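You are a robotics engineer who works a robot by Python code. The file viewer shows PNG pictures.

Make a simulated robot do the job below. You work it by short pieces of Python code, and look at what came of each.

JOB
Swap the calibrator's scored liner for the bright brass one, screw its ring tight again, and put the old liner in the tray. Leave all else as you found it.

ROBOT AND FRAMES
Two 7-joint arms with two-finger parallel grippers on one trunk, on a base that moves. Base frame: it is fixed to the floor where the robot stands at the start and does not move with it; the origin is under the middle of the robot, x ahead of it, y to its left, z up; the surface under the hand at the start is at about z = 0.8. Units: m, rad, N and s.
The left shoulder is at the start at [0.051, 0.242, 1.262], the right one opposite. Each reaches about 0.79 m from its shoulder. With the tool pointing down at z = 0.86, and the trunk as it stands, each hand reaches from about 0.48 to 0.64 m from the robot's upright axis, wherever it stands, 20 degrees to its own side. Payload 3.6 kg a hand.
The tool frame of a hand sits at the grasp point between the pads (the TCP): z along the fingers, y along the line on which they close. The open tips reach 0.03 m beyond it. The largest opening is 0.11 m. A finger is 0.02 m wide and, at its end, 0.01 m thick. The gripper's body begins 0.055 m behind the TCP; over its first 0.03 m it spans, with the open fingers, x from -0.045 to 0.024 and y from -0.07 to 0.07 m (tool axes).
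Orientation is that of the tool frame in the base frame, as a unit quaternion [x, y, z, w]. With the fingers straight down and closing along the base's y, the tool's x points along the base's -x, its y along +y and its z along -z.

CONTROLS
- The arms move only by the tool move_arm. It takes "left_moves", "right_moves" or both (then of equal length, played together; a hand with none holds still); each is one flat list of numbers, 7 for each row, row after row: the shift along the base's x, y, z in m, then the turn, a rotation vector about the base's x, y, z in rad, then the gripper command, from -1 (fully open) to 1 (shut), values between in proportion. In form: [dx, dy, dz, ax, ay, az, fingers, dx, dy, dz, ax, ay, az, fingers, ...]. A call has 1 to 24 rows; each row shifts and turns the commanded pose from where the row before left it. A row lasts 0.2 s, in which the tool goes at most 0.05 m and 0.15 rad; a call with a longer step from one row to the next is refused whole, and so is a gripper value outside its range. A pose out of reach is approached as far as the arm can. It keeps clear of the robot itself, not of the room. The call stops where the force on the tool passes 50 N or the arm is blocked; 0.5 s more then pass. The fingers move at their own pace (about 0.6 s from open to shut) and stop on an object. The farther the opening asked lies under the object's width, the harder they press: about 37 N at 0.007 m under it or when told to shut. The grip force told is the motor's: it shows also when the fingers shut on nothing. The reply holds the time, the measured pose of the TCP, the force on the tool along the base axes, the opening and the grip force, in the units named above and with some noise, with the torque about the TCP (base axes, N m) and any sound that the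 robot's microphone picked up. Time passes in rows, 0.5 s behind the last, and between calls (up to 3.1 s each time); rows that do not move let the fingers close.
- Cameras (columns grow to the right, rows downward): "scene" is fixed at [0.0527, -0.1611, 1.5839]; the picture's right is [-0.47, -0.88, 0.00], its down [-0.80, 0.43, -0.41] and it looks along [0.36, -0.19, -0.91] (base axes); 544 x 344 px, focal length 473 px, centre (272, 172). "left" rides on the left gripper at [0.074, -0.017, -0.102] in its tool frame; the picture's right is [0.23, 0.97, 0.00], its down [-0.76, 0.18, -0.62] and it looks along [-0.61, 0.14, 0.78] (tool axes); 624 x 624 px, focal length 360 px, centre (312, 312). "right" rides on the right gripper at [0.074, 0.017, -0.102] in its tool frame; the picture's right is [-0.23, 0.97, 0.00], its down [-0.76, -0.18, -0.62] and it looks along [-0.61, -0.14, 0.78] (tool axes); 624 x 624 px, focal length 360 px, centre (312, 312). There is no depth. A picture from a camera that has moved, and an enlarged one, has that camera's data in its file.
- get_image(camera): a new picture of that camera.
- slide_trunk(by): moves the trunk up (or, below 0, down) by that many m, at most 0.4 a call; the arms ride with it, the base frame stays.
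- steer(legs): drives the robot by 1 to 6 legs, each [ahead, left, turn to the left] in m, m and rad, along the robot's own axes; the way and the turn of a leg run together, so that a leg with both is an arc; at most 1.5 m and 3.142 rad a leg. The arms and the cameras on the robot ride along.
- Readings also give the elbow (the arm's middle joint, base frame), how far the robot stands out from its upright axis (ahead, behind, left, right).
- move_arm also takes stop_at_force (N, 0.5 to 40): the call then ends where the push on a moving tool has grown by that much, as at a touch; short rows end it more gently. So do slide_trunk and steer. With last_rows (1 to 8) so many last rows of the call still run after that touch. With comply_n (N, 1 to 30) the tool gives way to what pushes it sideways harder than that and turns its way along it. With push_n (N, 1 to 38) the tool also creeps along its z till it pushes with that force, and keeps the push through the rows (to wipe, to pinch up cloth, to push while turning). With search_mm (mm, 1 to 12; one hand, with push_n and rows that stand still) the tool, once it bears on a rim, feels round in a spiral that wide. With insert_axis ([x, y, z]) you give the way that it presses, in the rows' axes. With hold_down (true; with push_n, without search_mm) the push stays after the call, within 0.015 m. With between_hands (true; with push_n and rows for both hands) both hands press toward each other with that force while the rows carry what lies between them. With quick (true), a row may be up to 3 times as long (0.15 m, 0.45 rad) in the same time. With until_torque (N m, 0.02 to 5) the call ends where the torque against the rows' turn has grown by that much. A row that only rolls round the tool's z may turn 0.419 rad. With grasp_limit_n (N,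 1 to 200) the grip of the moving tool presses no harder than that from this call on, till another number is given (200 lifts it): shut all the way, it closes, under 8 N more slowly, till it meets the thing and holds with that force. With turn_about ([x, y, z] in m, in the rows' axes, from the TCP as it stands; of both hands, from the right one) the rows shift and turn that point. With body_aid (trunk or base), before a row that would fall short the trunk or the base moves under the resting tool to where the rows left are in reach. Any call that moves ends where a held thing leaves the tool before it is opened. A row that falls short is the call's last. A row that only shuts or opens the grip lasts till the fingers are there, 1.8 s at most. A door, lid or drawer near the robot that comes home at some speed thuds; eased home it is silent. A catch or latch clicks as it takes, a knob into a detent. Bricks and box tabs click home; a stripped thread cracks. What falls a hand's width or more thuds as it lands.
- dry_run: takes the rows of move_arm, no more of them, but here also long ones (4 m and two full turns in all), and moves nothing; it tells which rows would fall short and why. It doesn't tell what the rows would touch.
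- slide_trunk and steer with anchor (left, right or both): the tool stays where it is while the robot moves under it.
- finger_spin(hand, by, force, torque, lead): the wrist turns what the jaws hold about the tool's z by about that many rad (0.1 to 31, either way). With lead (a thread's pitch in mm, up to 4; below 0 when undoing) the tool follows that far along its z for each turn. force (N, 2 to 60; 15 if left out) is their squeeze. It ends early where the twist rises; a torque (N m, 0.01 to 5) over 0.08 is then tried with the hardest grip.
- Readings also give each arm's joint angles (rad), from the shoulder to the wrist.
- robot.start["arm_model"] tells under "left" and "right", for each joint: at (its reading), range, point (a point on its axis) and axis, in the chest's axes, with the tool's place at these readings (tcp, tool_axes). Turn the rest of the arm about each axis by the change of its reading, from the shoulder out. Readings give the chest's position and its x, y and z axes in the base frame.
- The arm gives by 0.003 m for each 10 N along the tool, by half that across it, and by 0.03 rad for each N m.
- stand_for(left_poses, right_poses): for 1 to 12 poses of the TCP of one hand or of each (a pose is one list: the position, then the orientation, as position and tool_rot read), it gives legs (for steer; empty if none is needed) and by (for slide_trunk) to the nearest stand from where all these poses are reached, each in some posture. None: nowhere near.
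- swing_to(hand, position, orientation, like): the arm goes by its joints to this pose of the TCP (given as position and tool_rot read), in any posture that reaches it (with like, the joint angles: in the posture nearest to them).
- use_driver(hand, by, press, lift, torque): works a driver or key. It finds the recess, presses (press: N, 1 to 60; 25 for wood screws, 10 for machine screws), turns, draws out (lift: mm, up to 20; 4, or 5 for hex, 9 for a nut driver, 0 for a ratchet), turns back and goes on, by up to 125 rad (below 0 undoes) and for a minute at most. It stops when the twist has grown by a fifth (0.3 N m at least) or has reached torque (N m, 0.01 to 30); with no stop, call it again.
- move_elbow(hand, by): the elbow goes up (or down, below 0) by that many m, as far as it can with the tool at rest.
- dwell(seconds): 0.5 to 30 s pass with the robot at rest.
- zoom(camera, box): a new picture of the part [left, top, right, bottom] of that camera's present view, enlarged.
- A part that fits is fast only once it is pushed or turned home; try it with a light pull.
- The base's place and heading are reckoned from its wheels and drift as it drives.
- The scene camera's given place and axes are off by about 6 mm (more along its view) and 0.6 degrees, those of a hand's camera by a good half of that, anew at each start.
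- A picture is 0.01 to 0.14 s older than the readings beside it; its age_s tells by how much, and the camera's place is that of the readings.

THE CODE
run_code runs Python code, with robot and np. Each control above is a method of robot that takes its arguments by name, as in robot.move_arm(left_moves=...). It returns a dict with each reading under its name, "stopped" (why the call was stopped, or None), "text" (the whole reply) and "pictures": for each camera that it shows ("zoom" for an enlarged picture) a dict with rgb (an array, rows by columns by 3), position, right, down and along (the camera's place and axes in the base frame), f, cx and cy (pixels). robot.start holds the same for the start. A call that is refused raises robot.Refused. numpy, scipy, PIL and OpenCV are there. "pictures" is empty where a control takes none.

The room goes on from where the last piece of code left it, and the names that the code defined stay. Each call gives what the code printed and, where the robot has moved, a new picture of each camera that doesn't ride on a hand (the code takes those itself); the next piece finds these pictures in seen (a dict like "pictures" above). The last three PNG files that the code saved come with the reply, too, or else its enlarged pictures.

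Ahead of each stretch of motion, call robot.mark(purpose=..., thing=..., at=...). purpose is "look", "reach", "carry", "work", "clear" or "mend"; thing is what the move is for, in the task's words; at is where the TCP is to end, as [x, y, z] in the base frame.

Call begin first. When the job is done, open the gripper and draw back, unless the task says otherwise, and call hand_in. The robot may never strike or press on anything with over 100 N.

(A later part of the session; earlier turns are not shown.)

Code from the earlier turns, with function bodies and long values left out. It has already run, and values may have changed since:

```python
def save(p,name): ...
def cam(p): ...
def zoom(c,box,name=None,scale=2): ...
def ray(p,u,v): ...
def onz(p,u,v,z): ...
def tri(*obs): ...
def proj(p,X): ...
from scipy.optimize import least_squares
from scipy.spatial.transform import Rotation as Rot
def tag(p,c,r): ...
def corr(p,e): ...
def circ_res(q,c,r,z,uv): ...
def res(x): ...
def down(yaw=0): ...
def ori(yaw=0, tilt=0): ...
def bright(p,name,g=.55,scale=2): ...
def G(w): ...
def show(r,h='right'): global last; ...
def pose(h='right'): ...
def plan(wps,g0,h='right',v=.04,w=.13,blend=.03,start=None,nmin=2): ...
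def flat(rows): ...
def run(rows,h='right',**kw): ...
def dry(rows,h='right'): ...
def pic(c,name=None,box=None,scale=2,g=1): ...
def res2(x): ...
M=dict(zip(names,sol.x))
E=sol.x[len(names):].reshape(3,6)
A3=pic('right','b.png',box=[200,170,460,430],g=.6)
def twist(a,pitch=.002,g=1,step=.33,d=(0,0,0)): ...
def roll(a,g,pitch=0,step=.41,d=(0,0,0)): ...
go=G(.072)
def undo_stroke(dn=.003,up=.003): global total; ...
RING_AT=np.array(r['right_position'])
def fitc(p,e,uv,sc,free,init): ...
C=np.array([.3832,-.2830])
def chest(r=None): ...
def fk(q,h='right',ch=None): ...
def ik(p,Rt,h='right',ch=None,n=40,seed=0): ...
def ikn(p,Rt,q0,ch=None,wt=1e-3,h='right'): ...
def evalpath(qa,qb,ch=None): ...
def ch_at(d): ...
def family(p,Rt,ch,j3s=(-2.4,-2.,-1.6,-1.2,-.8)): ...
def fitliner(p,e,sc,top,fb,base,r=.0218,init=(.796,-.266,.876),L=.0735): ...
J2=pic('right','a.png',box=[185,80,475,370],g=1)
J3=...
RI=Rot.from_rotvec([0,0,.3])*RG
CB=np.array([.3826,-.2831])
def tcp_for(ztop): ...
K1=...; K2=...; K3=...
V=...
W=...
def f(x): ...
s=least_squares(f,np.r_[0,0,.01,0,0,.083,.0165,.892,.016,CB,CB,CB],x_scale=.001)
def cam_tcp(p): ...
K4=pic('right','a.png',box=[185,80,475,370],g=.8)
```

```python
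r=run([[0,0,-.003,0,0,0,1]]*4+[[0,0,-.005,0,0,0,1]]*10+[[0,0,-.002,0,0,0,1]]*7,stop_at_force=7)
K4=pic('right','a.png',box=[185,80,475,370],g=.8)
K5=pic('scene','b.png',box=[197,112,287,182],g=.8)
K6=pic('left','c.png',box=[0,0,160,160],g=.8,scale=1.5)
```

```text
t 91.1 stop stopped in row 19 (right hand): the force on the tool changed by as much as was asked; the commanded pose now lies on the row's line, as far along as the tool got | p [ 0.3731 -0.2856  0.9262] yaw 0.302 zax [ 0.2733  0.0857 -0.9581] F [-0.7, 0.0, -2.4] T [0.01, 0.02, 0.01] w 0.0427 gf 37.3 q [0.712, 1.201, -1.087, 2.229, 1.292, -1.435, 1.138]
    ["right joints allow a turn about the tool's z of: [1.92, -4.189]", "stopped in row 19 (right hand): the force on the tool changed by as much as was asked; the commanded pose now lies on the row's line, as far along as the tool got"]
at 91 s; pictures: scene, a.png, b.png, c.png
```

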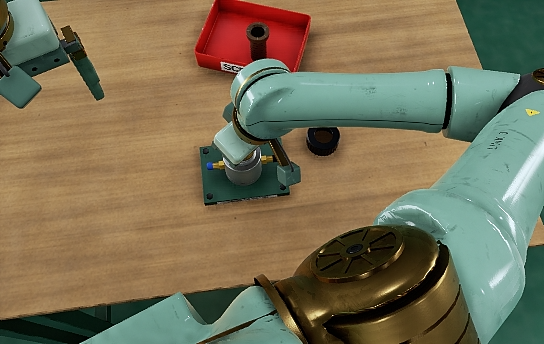

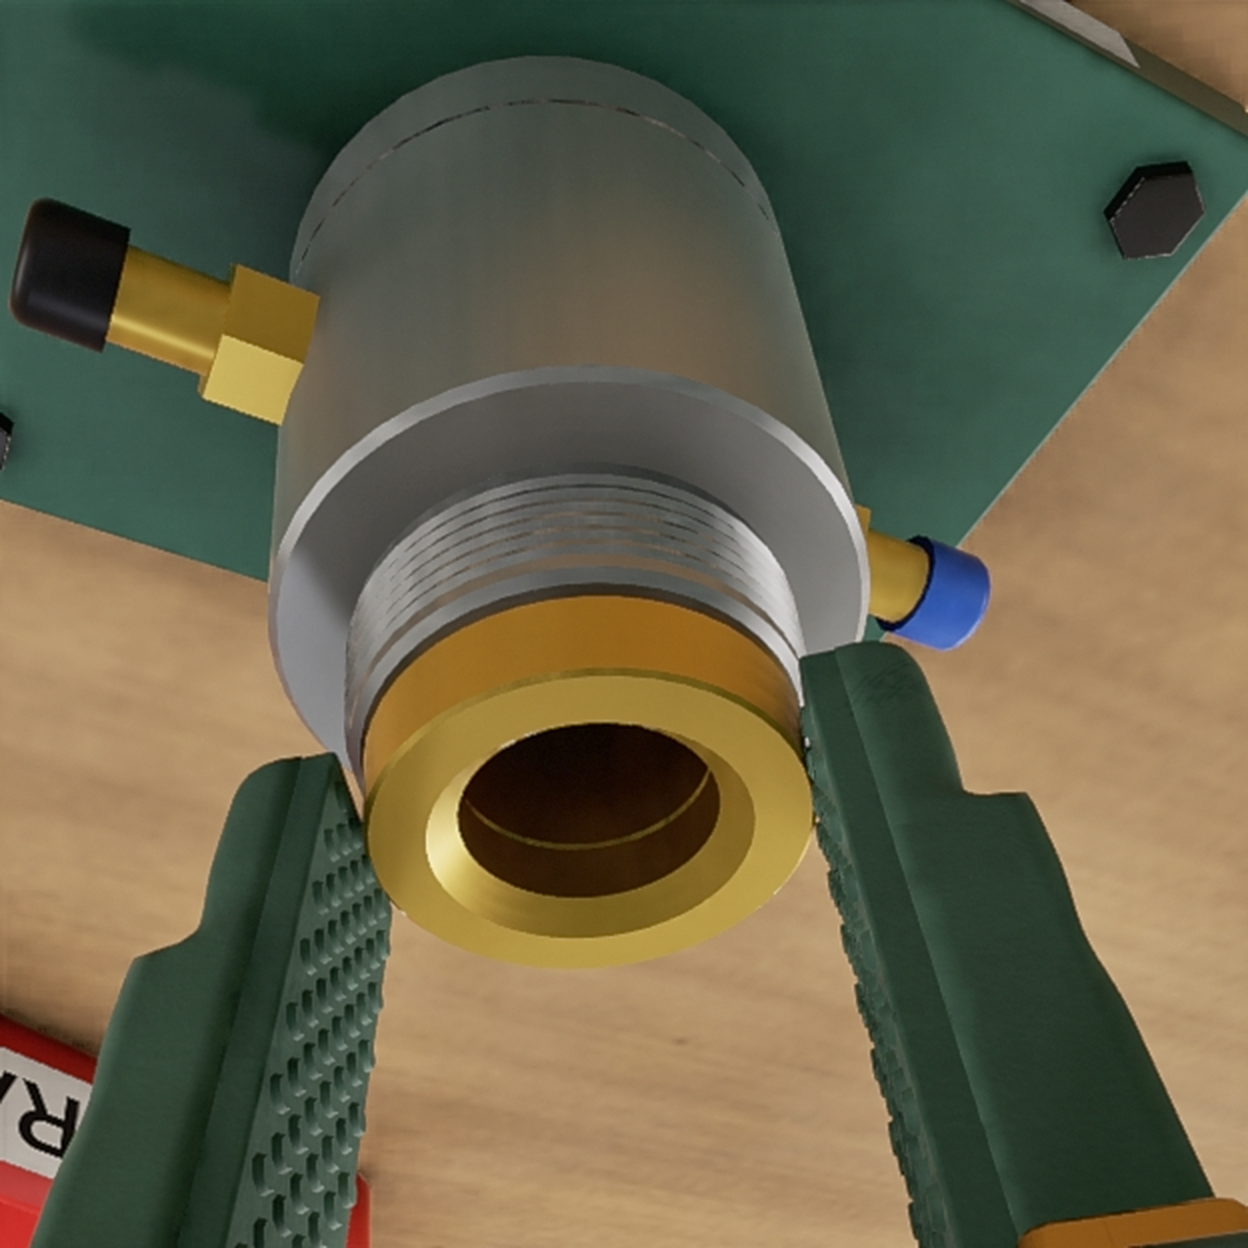

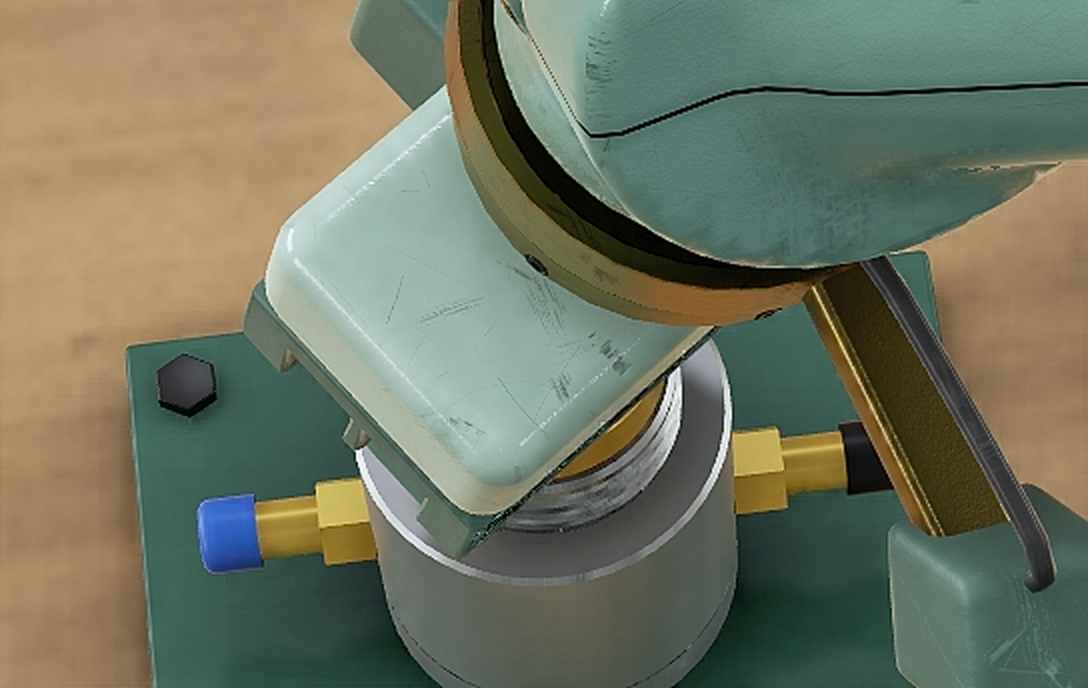

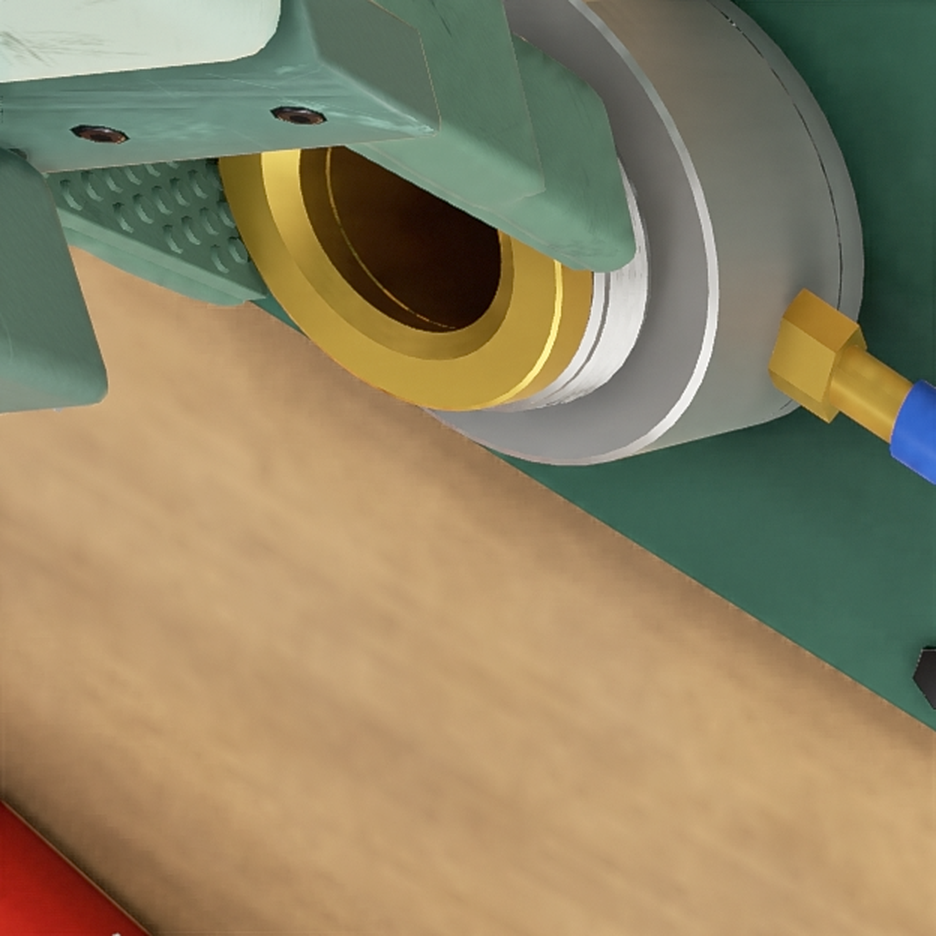

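```python
r=run([[0,0,-.0012,0,0,0,1],[0,0,0,0,0,0,G(.07)]])
K7=pic('right','c.png',box=[185,80,475,370],g=.8,scale=1.5)
p,_=pose()
robot.mark(purpose='reach',thing="calibrator's ring",at=RING_AT.tolist())
rows=plan([(p+[0,0,.035],Rot.from_rotvec([0,0,.1])*RI,G(.075)),([.371,-.42,.95],ori(1.25),G(.085)),([.371,-.4385,.872],ori(1.65),G(.085))],G(.07),v=.038,w=.14,blend=.025)
t=robot.dry_run(right_moves=flat(rows+[[0,0,-.036,0,0,0,1]]))['text']; print(t); print(np.cumsum(np.array(rows)[:,:3],0)+p)
if t.startswith('every'):
    r=run(rows)
    N1=pic('right','a.png',box=[200,130,460,390],g=.6)
    N2=pic('scene','b.png',box=[197,122,287,192],g=.7)
```

```text
t 91.8 stop None | p [ 0.3758 -0.2852  0.925 ] yaw 0.302 zax [ 0.2733  0.0857 -0.9581] F [0.9, -0.1, 0.9] T [0.03, -0.04, 0.02] w 0.0696 gf 0.0 q [0.71, 1.199, -1.087, 2.224, 1.288, -1.431, 1.134]
    ["right joints allow a turn about the tool's z of: [1.92, -4.189]"]
every row is in reach
[[ 0.3758 -0.2855  0.9425]
 [ 0.3754 -0.2961  0.9589]
 [ 0.3747 -0.3159  0.9577]
 [ 0.374  -0.336   0.9562]
 [ 0.3733 -0.3561  0.9547]
 [ 0.3726 -0.3762  0.9533]
 [ 0.3718 -0.3963  0.9518]
 [ 0.3712 -0.4154  0.9487]
 [ 0.371  -0.425   0.9288]
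 [ 0.371  -0.4311  0.903 ]
 [ 0.371  -0.4364  0.881 ]
 [ 0.371  -0.4385  0.872 ]]
t 94.6 stop None | p [ 0.3706 -0.4392  0.8708] yaw 1.657 zax [-0.0047  0.0097 -0.9999] F [-0.6, 0.5, -0.3] T [-0.01, 0.0, 0.0] w 0.0848 gf 0.1 q [0.67, 1.293, -1.063, 1.759, 1.637, -1.391, -0.799]
    ["right joints allow a turn about the tool's z of: [3.665, -2.094]"]
at 95 s; pictures: scene, c.png, a.png, b.png
```

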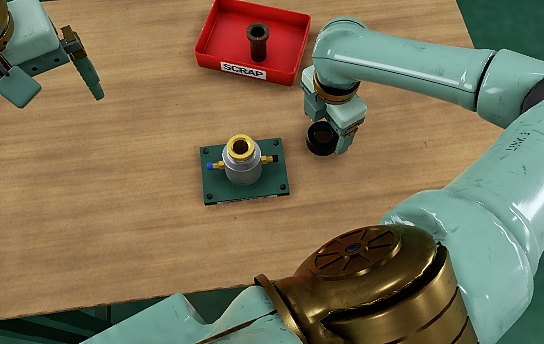

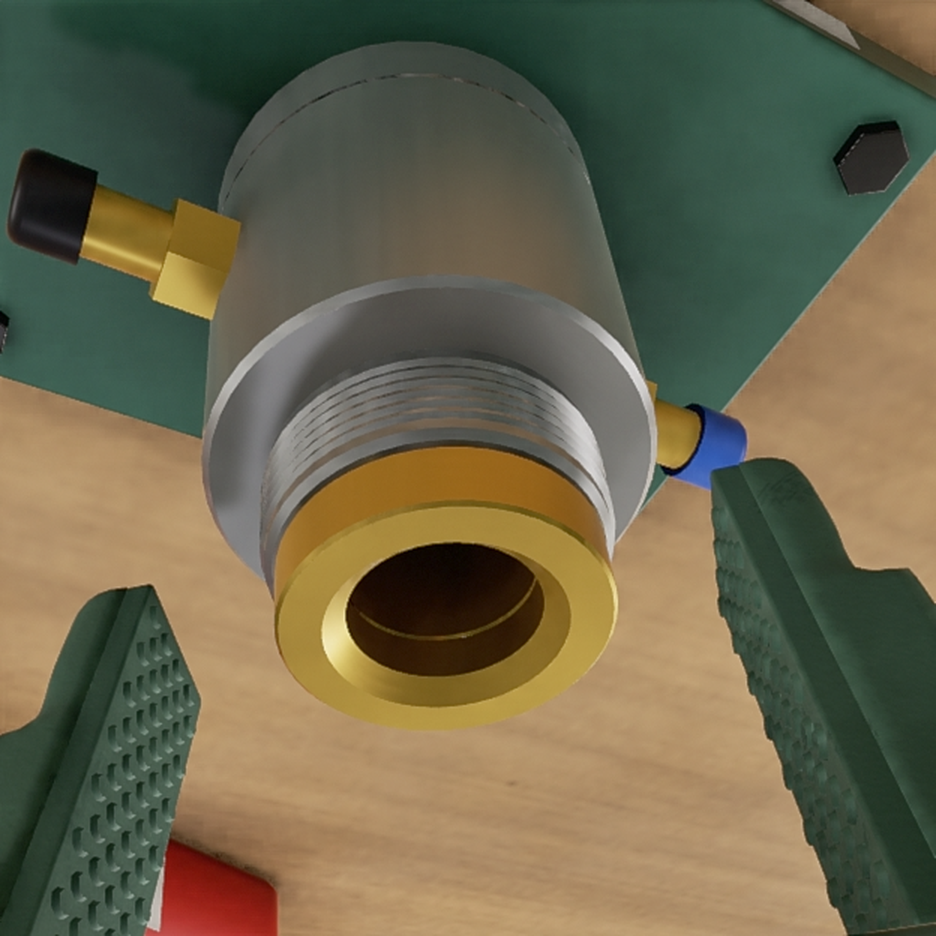

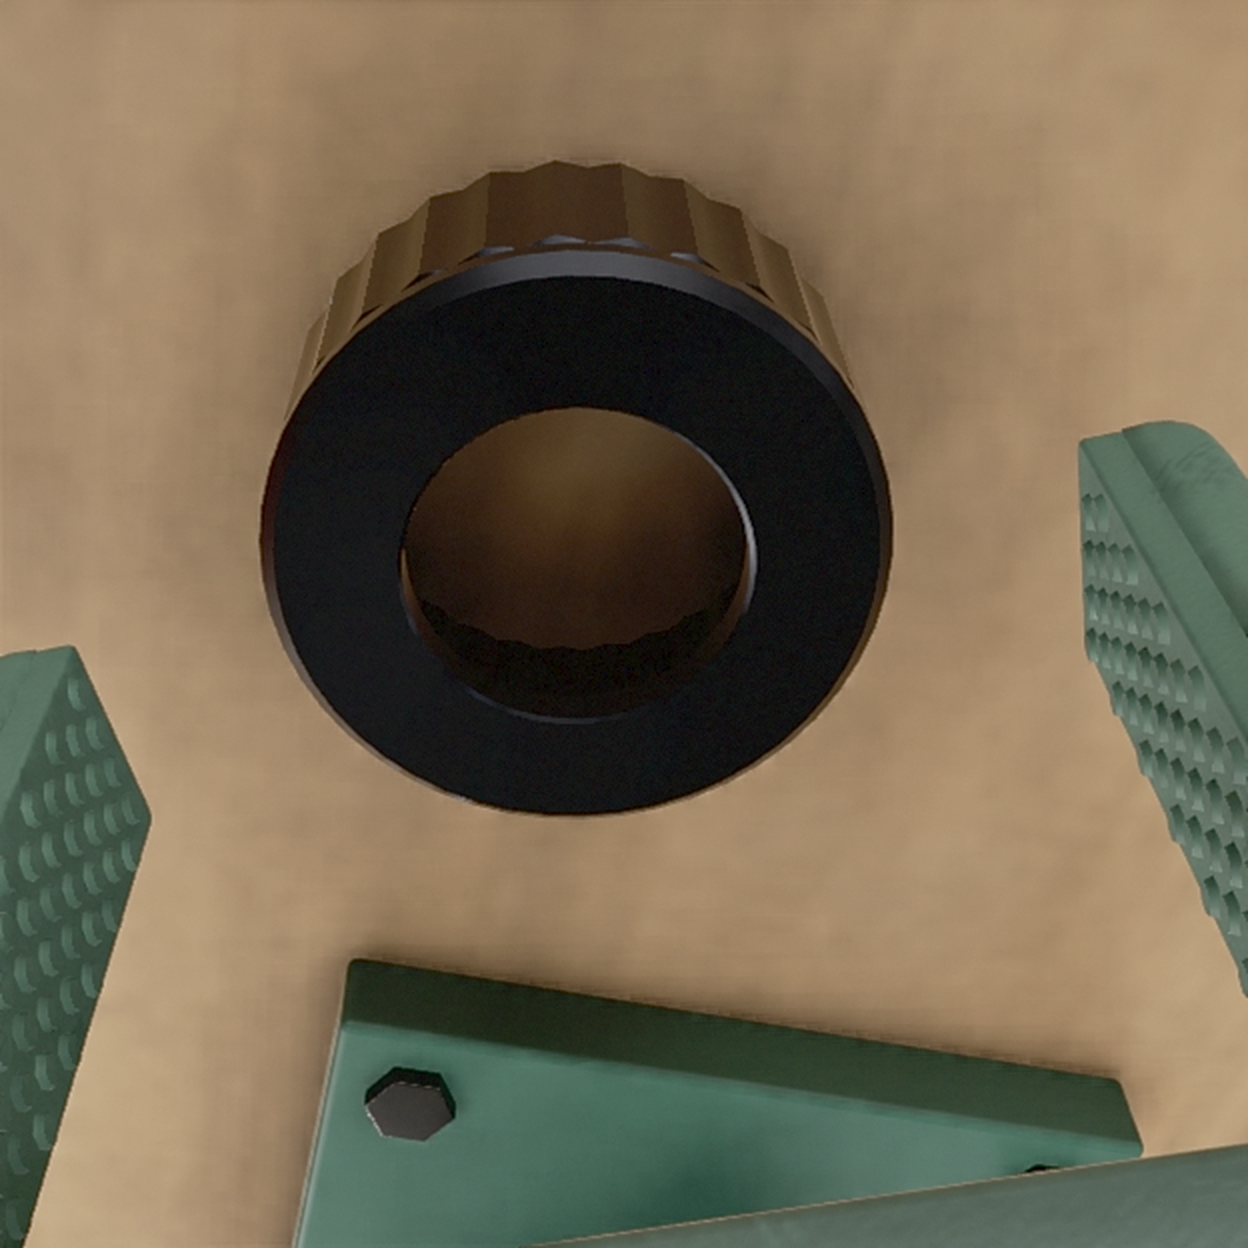

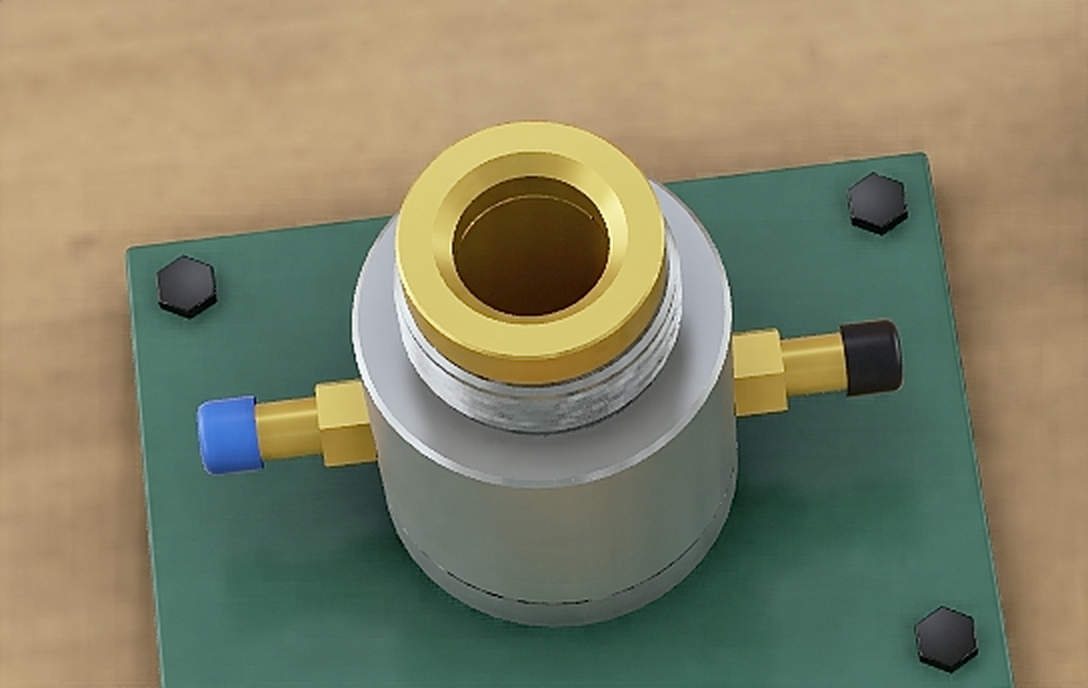

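```python
def fitring(p,sc,outer,hole,init):
    q=corr(p,E[2])
    s=least_squares(lambda x:np.r_[circ_res(q,x[:2],M['rr'],x[2],np.array(outer)/sc),circ_res(q,x[:2],M['rh'],x[2],np.array(hole)/sc)],init,x_scale=.001)
    return s.x,p['R'].T@(s.x-cam_tcp(p)),np.round(s.fun,1)
print(fitring(A3,2,[(222,590),(955,570),(590,281),(590,875)],[(371,610),(804,600),(590,780)],[.383,-.283,.908]))
xr,_,_=out=fitring(N1,2,[(273,550),(880,530),(580,276),(577,813)],[(399,565),(758,555),(578,724)],[.371,-.438,.829]); print(out,cam_tcp(N1))
```

```text
(array([ 0.3815, -0.2831,  0.9088]), array([-0.0002, -0.0005,  0.0055]), array([ 0.4,  0.3,  0.3,  1.4, -1.2, -1.2, -1. ]))
(array([ 0.3707, -0.441 ,  0.8279]), array([ 0.0008, -0.0007,  0.0419]), array([-0.6,  0.5,  0.6,  1.5, -0.6, -1.7, -0.8])) [ 0.3701 -0.4407  0.8698]
at 95 s; pictures: none, as the robot has not moved
```

```python
st=(cam_tcp(N1),pose()[1])
rows=plan([([.3701,-.4394,.8364],ori(1.75),G(.072))],G(.085),v=.02,start=st)+[[0,0,0,0,0,0,G(.068)],[0,0,0,0,0,0,1]]
r=run(rows)
N3=pic('right','a.png',box=[200,170,460,430],g=.6); print(cam_tcp(N3))
```

```text
t 97.0 stop None | p [ 0.3689 -0.4388  0.8384] yaw 1.748 zax [ 0.0048 -0.0067 -1.    ] F [-0.3, 0.4, 2.3] T [-0.03, 0.01, -0.01] w 0.059 gf 36.7 q [0.628, 1.239, -1.08, 1.703, 1.55, -1.325, -0.901]
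    ["right joints allow a turn about the tool's z of: [3.84, -2.094]"]
[ 0.3699 -0.4384  0.8401]
at 97 s; pictures: scene, a.png
```

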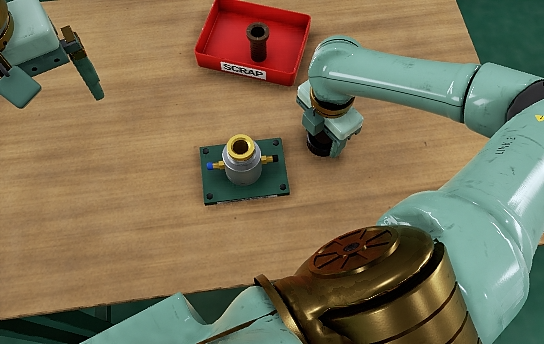

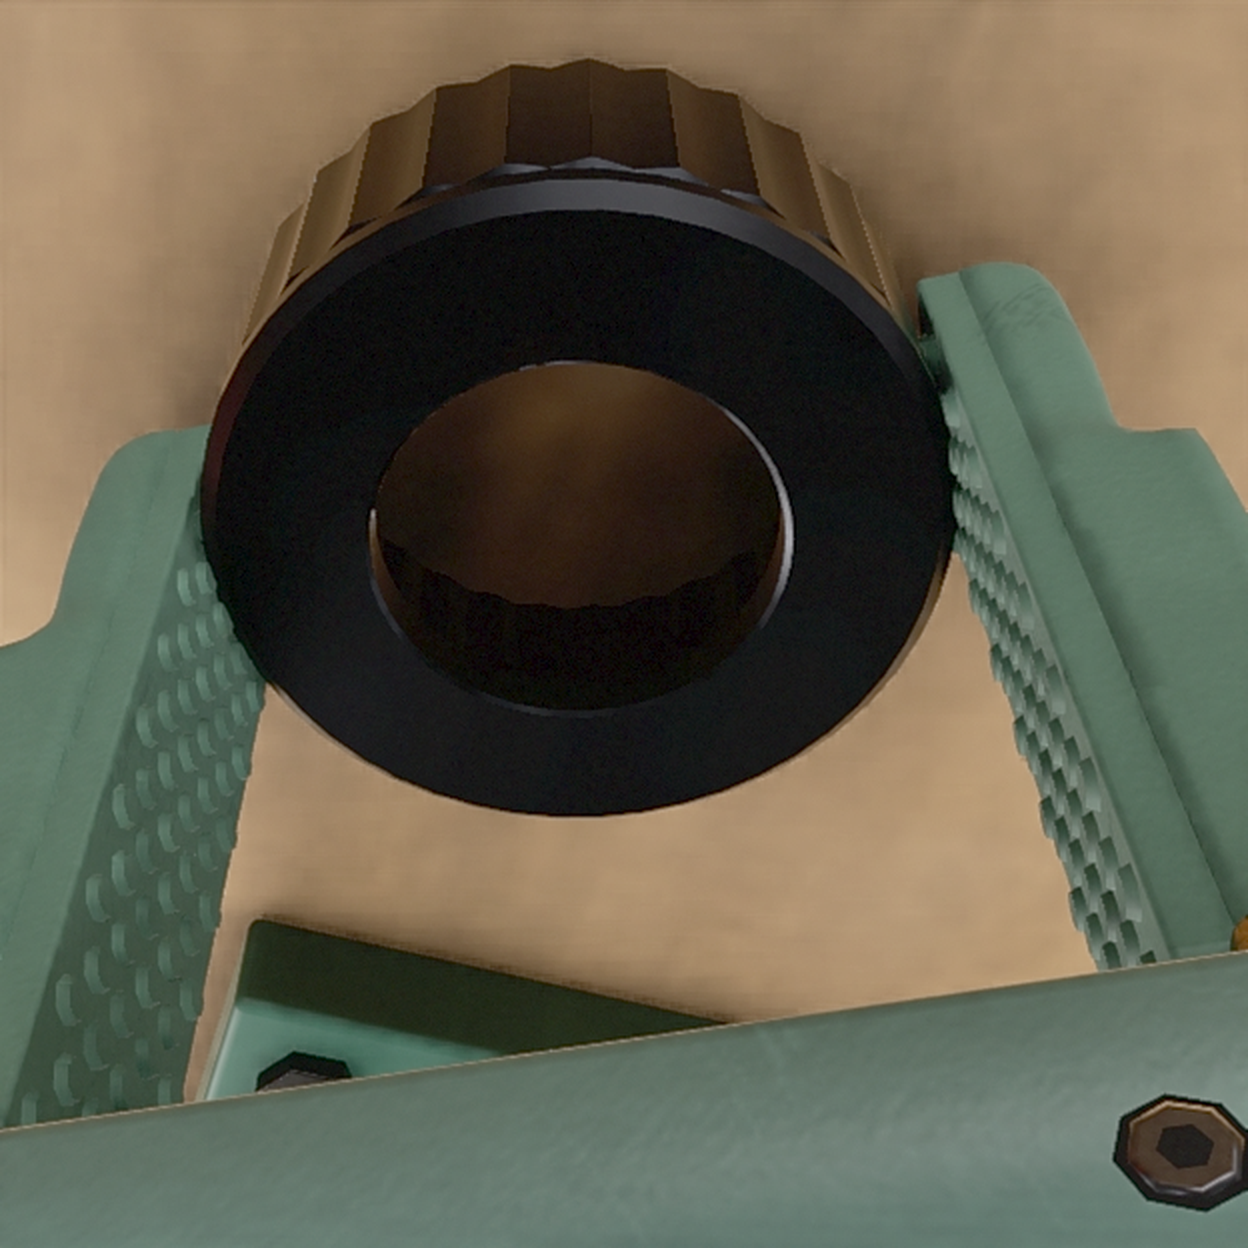

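```python
out=fitring(N3,2,[(216,520),(942,505),(590,209),(578,815)],[(368,545),(795,530),(580,717)],[.371,-.438,.829]); print(out)
RT=out[1]; RAX=N3['R'].T@np.array([0,0,-1.]); print(RAX)
p,R0=pose(); Rr=ori(3.2)
CR=np.array([.3818,-.2831])   # axis as the hand camera sees it at yaw ~0
rt=RT+np.array([-.0016,.0005,0]); tgt=np.r_[C,.904+.007+.026]-Rr.as_matrix()@rt; print(rt,tgt)
robot.mark(purpose='carry',thing="calibrator's ring",at=(tgt-[0,0,.023]).tolist())
rows=plan([([p[0],p[1]+.004,.90],ori(2.0),1),([.374,-.39,.972],ori(2.5),1),([tgt[0],tgt[1]-.006,.97],ori(3.1),1),(tgt,Rr,1)],1,v=.038,w=.14,blend=.025,start=(cam_tcp(N3),R0))
t=robot.dry_run(right_moves=flat(rows+[[0,0,-.025,0,0,0,1],[0,0,0,0,0,-2.1,1],[0,0,0,0,0,-2.1,1]]))['text']; print(t); print(np.cumsum(np.array(rows)[:,:3],0)+p)
if t.startswith('every'):
    r=run(rows)
    Q1=pic('right','a.png',box=[200,110,460,370],g=.7)
    Q2=pic('scene','b.png',box=[197,112,287,182],g=.7)
    Q3=pic('left','c.png',box=[0,0,160,160],g=.7,scale=1.5); print(cam_tcp(Q1))
```

```text
(array([ 0.3709, -0.4414,  0.8301]), array([ 0.0031, -0.0004,  0.01  ]), array([-0.8,  0.9,  0.4,  1.2, -0.1, -1.8, -0.8]))
[-0.0074  0.0036  1.    ]
[0.0015 0.0001 0.01  ] [ 0.3817 -0.283   0.947 ]
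every row is in reach
[[ 0.3686 -0.4378  0.8545]
 [ 0.3682 -0.4357  0.8864]
 [ 0.3688 -0.4274  0.9108]
 [ 0.3702 -0.4153  0.9304]
 [ 0.3716 -0.4031  0.95  ]
 [ 0.373  -0.3897  0.9672]
 [ 0.3747 -0.3685  0.9699]
 [ 0.3764 -0.3457  0.9695]
 [ 0.3782 -0.3228  0.969 ]
 [ 0.3799 -0.3002  0.9681]
 [ 0.3807 -0.2866  0.9556]
 [ 0.3807 -0.2834  0.9453]]
t 99.9 stop None | p [ 0.3815 -0.2833  0.9454] yaw -3.086 zax [ 0.0018  0.008  -1.    ] F [0.4, 0.2, -1.1] T [0.01, 0.0, -0.01] w 0.059 gf 37.2 q [0.853, 1.044, -1.047, 2.072, 1.768, -1.908, -1.662]
    ["right joints allow a turn about the tool's z of: [4.712, -1.396]"]
[ 0.3811 -0.2835  0.9442]
at 100 s; pictures: scene, a.png, b.png, c.png
```

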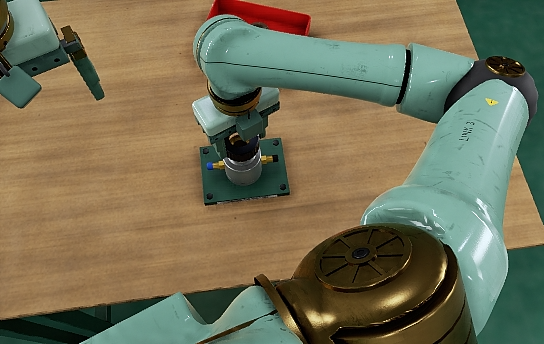

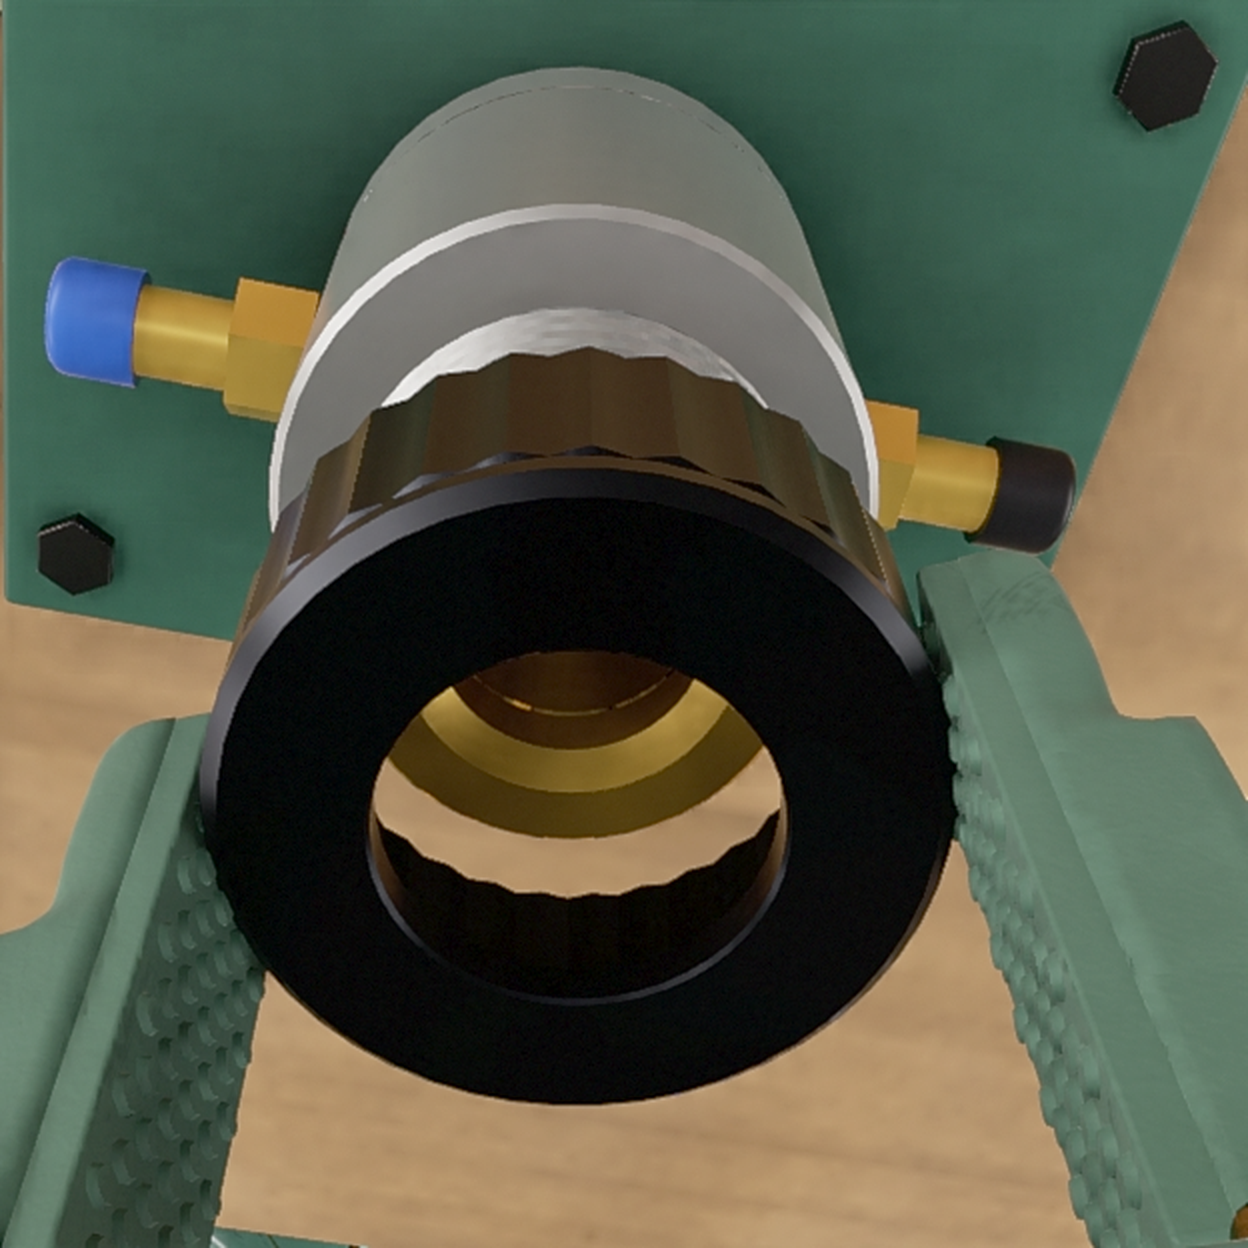

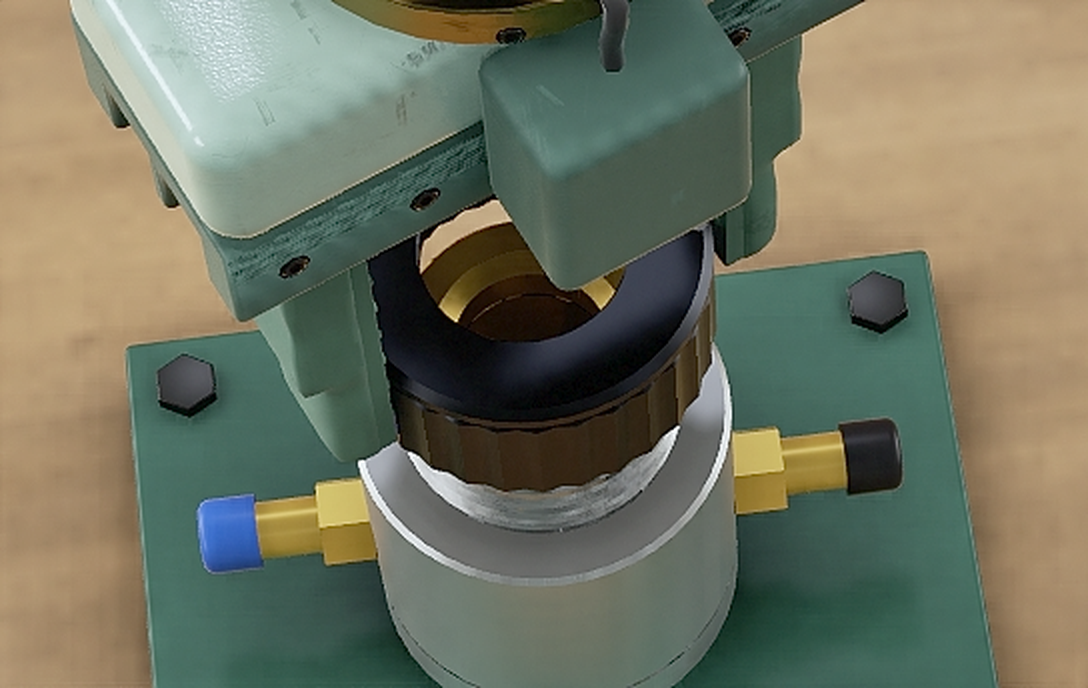

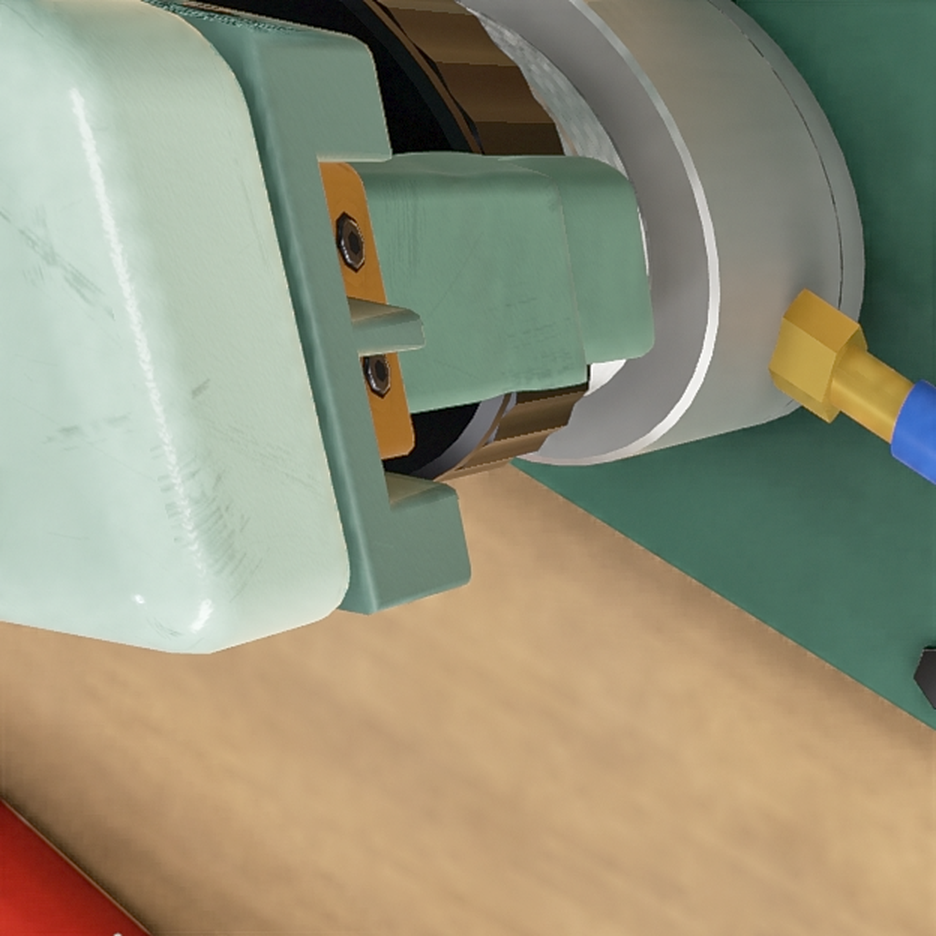

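```python
def f(x):
    q=corr(Q1,E[2]); c=x[3:5]; a=lambda L:np.array(L)/2.
    o=list(circ_res(q,c,.0319,.876+x[5],a([(270,500),(879,490),(578,204),(400,258),(750,258)])))+list(circ_res(q,c,.0319,.8161+x[5],a([(578,67)])))+list(circ_res(q,c,.0218,.9032+x[5],a([(575,839)])))
    o+=list(circ_res(q,c+x[:2],M['rr'],x[2]+x[5],a([(216,808),(942,793),(590,497),(578,1103)])))+list(circ_res(q,c+x[:2],M['rh'],x[2]+x[5],a([(366,833),(795,818),(580,1005)])))
    q=corr(Q2,E[0]); c=np.array([.3823,-.2828])
    o+=list(circ_res(q,c+x[:2],M['rh'],x[2],a([(525,342),(417,250)])))+list(circ_res(q,c+x[:2],M['rr'],x[2],a([(705,245),(525,410)])))+list(circ_res(q,c+x[:2],.030,x[2]-.0257,a([(535,492)])))
    return o
s=least_squares(f,[0,0,.935,.383,-.283,0],x_scale=.001); print(s.x,np.round(s.fun,1))
print('ring axis now',Q1['R']@RAX)
```

```text
[-0.0004 -0.0002  0.9347  0.3848 -0.2826 -0.0003] [-0.3 -0.3 -0.   0.2  0.9 -0.4  0.6 -0.3  0.9  0.1  1.  -0.6 -2.  -0.9
  0.3 -0.4  0.1  0.1 -0.8]
ring axis now [-0.0054  0.004  -1.    ]
at 100 s; pictures: none, as the robot has not moved
```

```python
r=run([[.0004,.0002,-.005,-.003,-.004,0,1]]+[[0,0,-.005,0,0,0,1]]+[[0,0,-.003,0,0,0,1]]*2+[[0,0,-.0015,0,0,0,1]]*8,stop_at_force=5)
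Q1=pic('right','a.png',box=[200,110,460,370],g=.7,scale=1.5)
Q2=pic('scene','b.png',box=[197,122,287,192],g=.7); print(cam_tcp(Q1))
```

```text
t 102.2 stop stopped in row 9 (right hand): the force on the tool changed by as much as was asked; the commanded pose now lies on the row's line, as far along as the tool got | p [ 0.3826 -0.2819  0.9242] yaw -3.086 zax [ 0.0041 -0.0019 -1.    ] F [-1.7, 0.1, -1.5] T [0.05, 0.01, -0.06] w 0.059 gf 36.5 q [0.817, 1.021, -1.058, 2.042, 1.698, -1.874, -1.684]
    ["right joints allow a turn about the tool's z of: [4.712, -1.222]", "stopped in row 9 (right hand): the force on the tool changed by as much as was asked; the commanded pose now lies on the row's line, as far along as the tool got"]
[ 0.3818 -0.2832  0.9246]
at 102 s; pictures: scene, a.png, b.png
```

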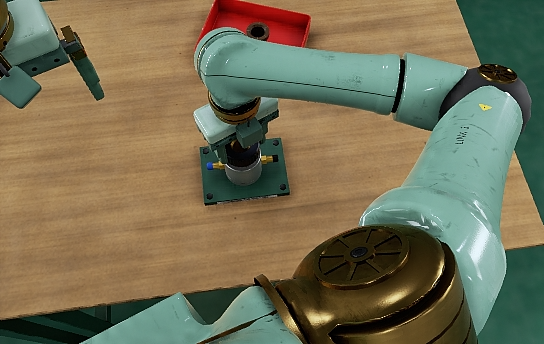

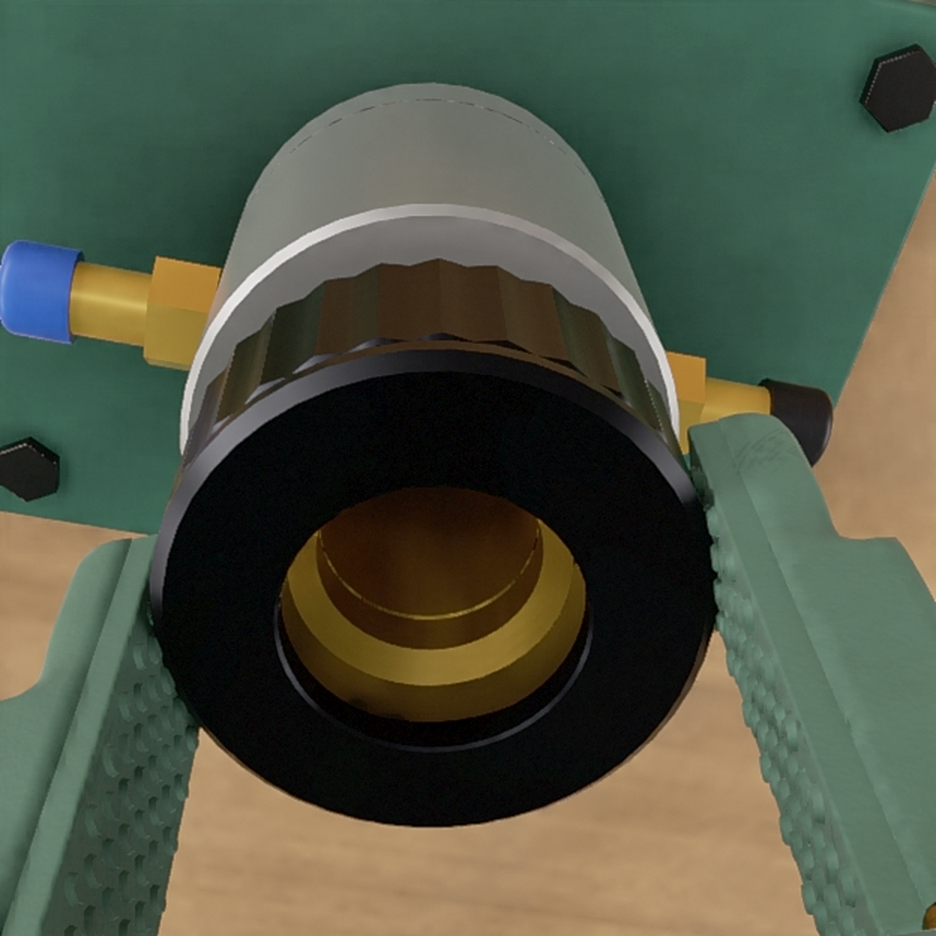

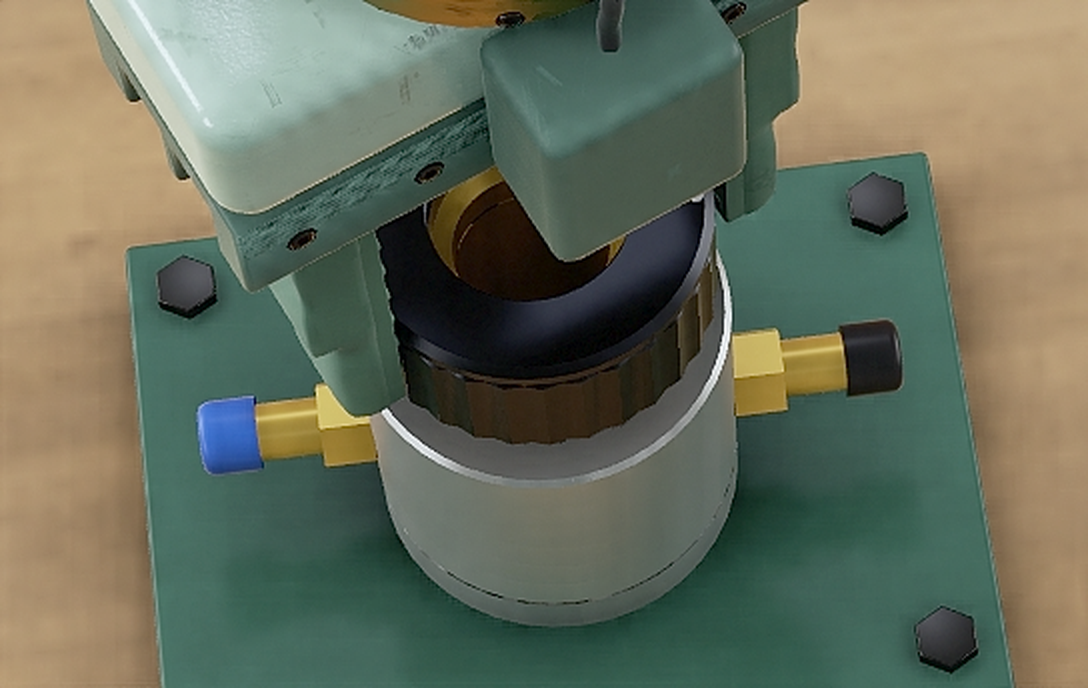

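```python
robot.mark(purpose='work',thing="calibrator's ring (screw tight)",at=[C[0],C[1],.916])
def orbit(a,e,step):
    rows=roll(a,1,pitch=.002,step=step); prev=np.array(e)
    for i,row in enumerate(rows):
        b=a*(i+1)/len(rows); t=np.array([[np.cos(b),-np.sin(b)],[np.sin(b),np.cos(b)]])@e; row[0:2]=t-prev; prev=t
    return rows
e=np.array([-.0013,0])
try:
    r=run([[0,0,-.002,0,0,0,1]]+orbit(-4.17,e,.28),until_torque=.5); on=4.17
except robot.Refused as ex:
    print(ex); r=run([[0,0,-.002,0,0,0,1]]+orbit(-3.35,e,.148),until_torque=.5); on=3.35
Q1=pic('right','a.png',box=[200,110,460,370],g=.7,scale=1.5)
Q2=pic('scene','b.png',box=[197,122,287,192],g=.7); print(cam_tcp(Q1))
```

```text
t 105.9 stop None | p [ 0.3845 -0.2845  0.9244] yaw -0.972 zax [-0.0026  0.0036 -1.    ] F [0.3, -1.1, 3.7] T [-0.01, 0.01, 0.05] w 0.059 gf 36.3 q [0.929, 1.045, -1.196, 2.023, 1.702, -1.784, 2.456]
    ["right joints allow a turn about the tool's z of: [0.524, -5.411]"]
[ 0.3849 -0.2852  0.9241]
at 106 s; pictures: scene, a.png, b.png
```

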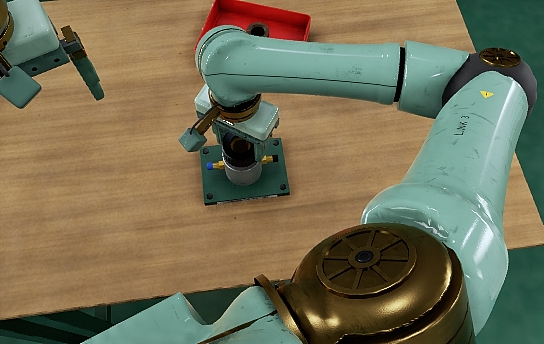

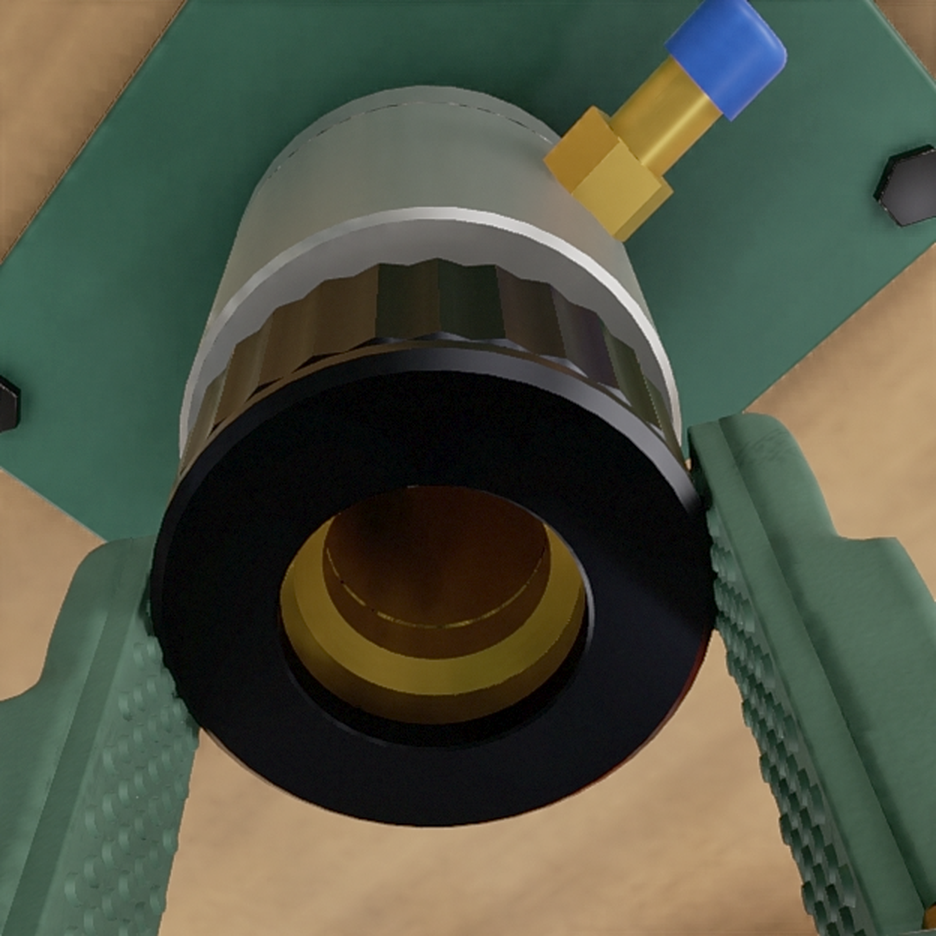

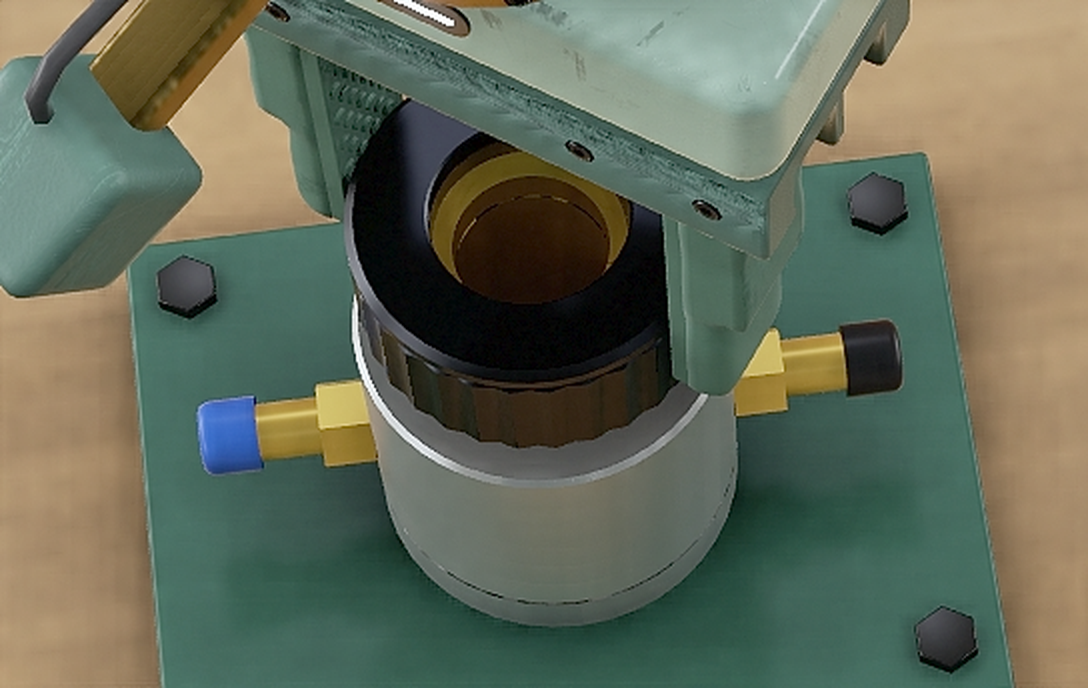

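```python
def do_stroke(d=(0,0,0),a=4.17,lim=.5,step=.37):
    global on
    rows=[[0,0,0,0,0,0,go],list(d)+[0,0,.12,go]]+roll(a-.12,go)+[[0,0,0,0,0,0,go],[0,0,0,0,0,0,1]]
    r=run(rows)
    if r['stopped']: return r
    r=run(roll(-a,1,pitch=.002,step=step),until_torque=lim); on+=a
    return r
r=do_stroke((-.001,.0014,-.0015))
Q2=pic('scene','a.png',box=[197,122,287,192],g=.7)
if not r['stopped'] and np.linalg.norm(r['right_wrist_force'])<10:
    r=do_stroke()
    Q2=pic('scene','b.png',box=[197,122,287,192],g=.7)
Q1=pic('right','c.png',box=[200,170,460,430],g=.7,scale=1.5);print(on,cam_tcp(Q1))
```

```text
t 110.3 stop None | p [ 0.3832 -0.2819  0.9198] yaw -3.090 zax [ 0.0021 -0.0039 -1.    ] F [0.1, -3.9, 1.2] T [-0.02, 0.01, 0.02] w 0.0588 gf 37.7 q [0.836, 1.021, -1.094, 2.028, 1.684, -1.847, -1.691]
    ["right joints allow a turn about the tool's z of: [4.712, -1.222]"]
t 113.1 stop None | p [ 0.3839 -0.2836  0.9188] yaw -0.981 zax [ 0.0019  0.0035 -1.    ] F [3.9, -3.7, 0.0] T [0.0, -0.2, 0.03] w 0.0588 gf 37.2 q [0.932, 1.044, -1.222, 2.021, 1.674, -1.758, 2.461]
    ["right joints allow a turn about the tool's z of: [0.524, -5.411]"]
t 118.0 stop None | p [ 0.3824 -0.2828  0.9199] yaw -3.090 zax [ 0.0021 -0.0039 -1.    ] F [-0.6, -3.1, 1.9] T [0.0, 0.01, 0.0] w 0.0595 gf 36.6 q [0.853, 1.023, -1.122, 2.023, 1.676, -1.827, -1.695]
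    ["right joints allow a turn about the tool's z of: [4.712, -1.222]"]
t 120.8 stop None | p [ 0.3822 -0.2828  0.917 ] yaw -0.978 zax [ 0.0019  0.0035 -1.    ] F [3.0, -1.8, 1.4] T [0.04, 0.07, 0.06] w 0.0595 gf 37.4 q [0.942, 1.045, -1.236, 2.019, 1.67, -1.744, 2.454]
    ["right joints allow a turn about the tool's z of: [0.524, -5.411]"]
12.51 [ 0.3846 -0.2843  0.9176]
at 121 s; pictures: scene, a.png, b.png, c.png
```

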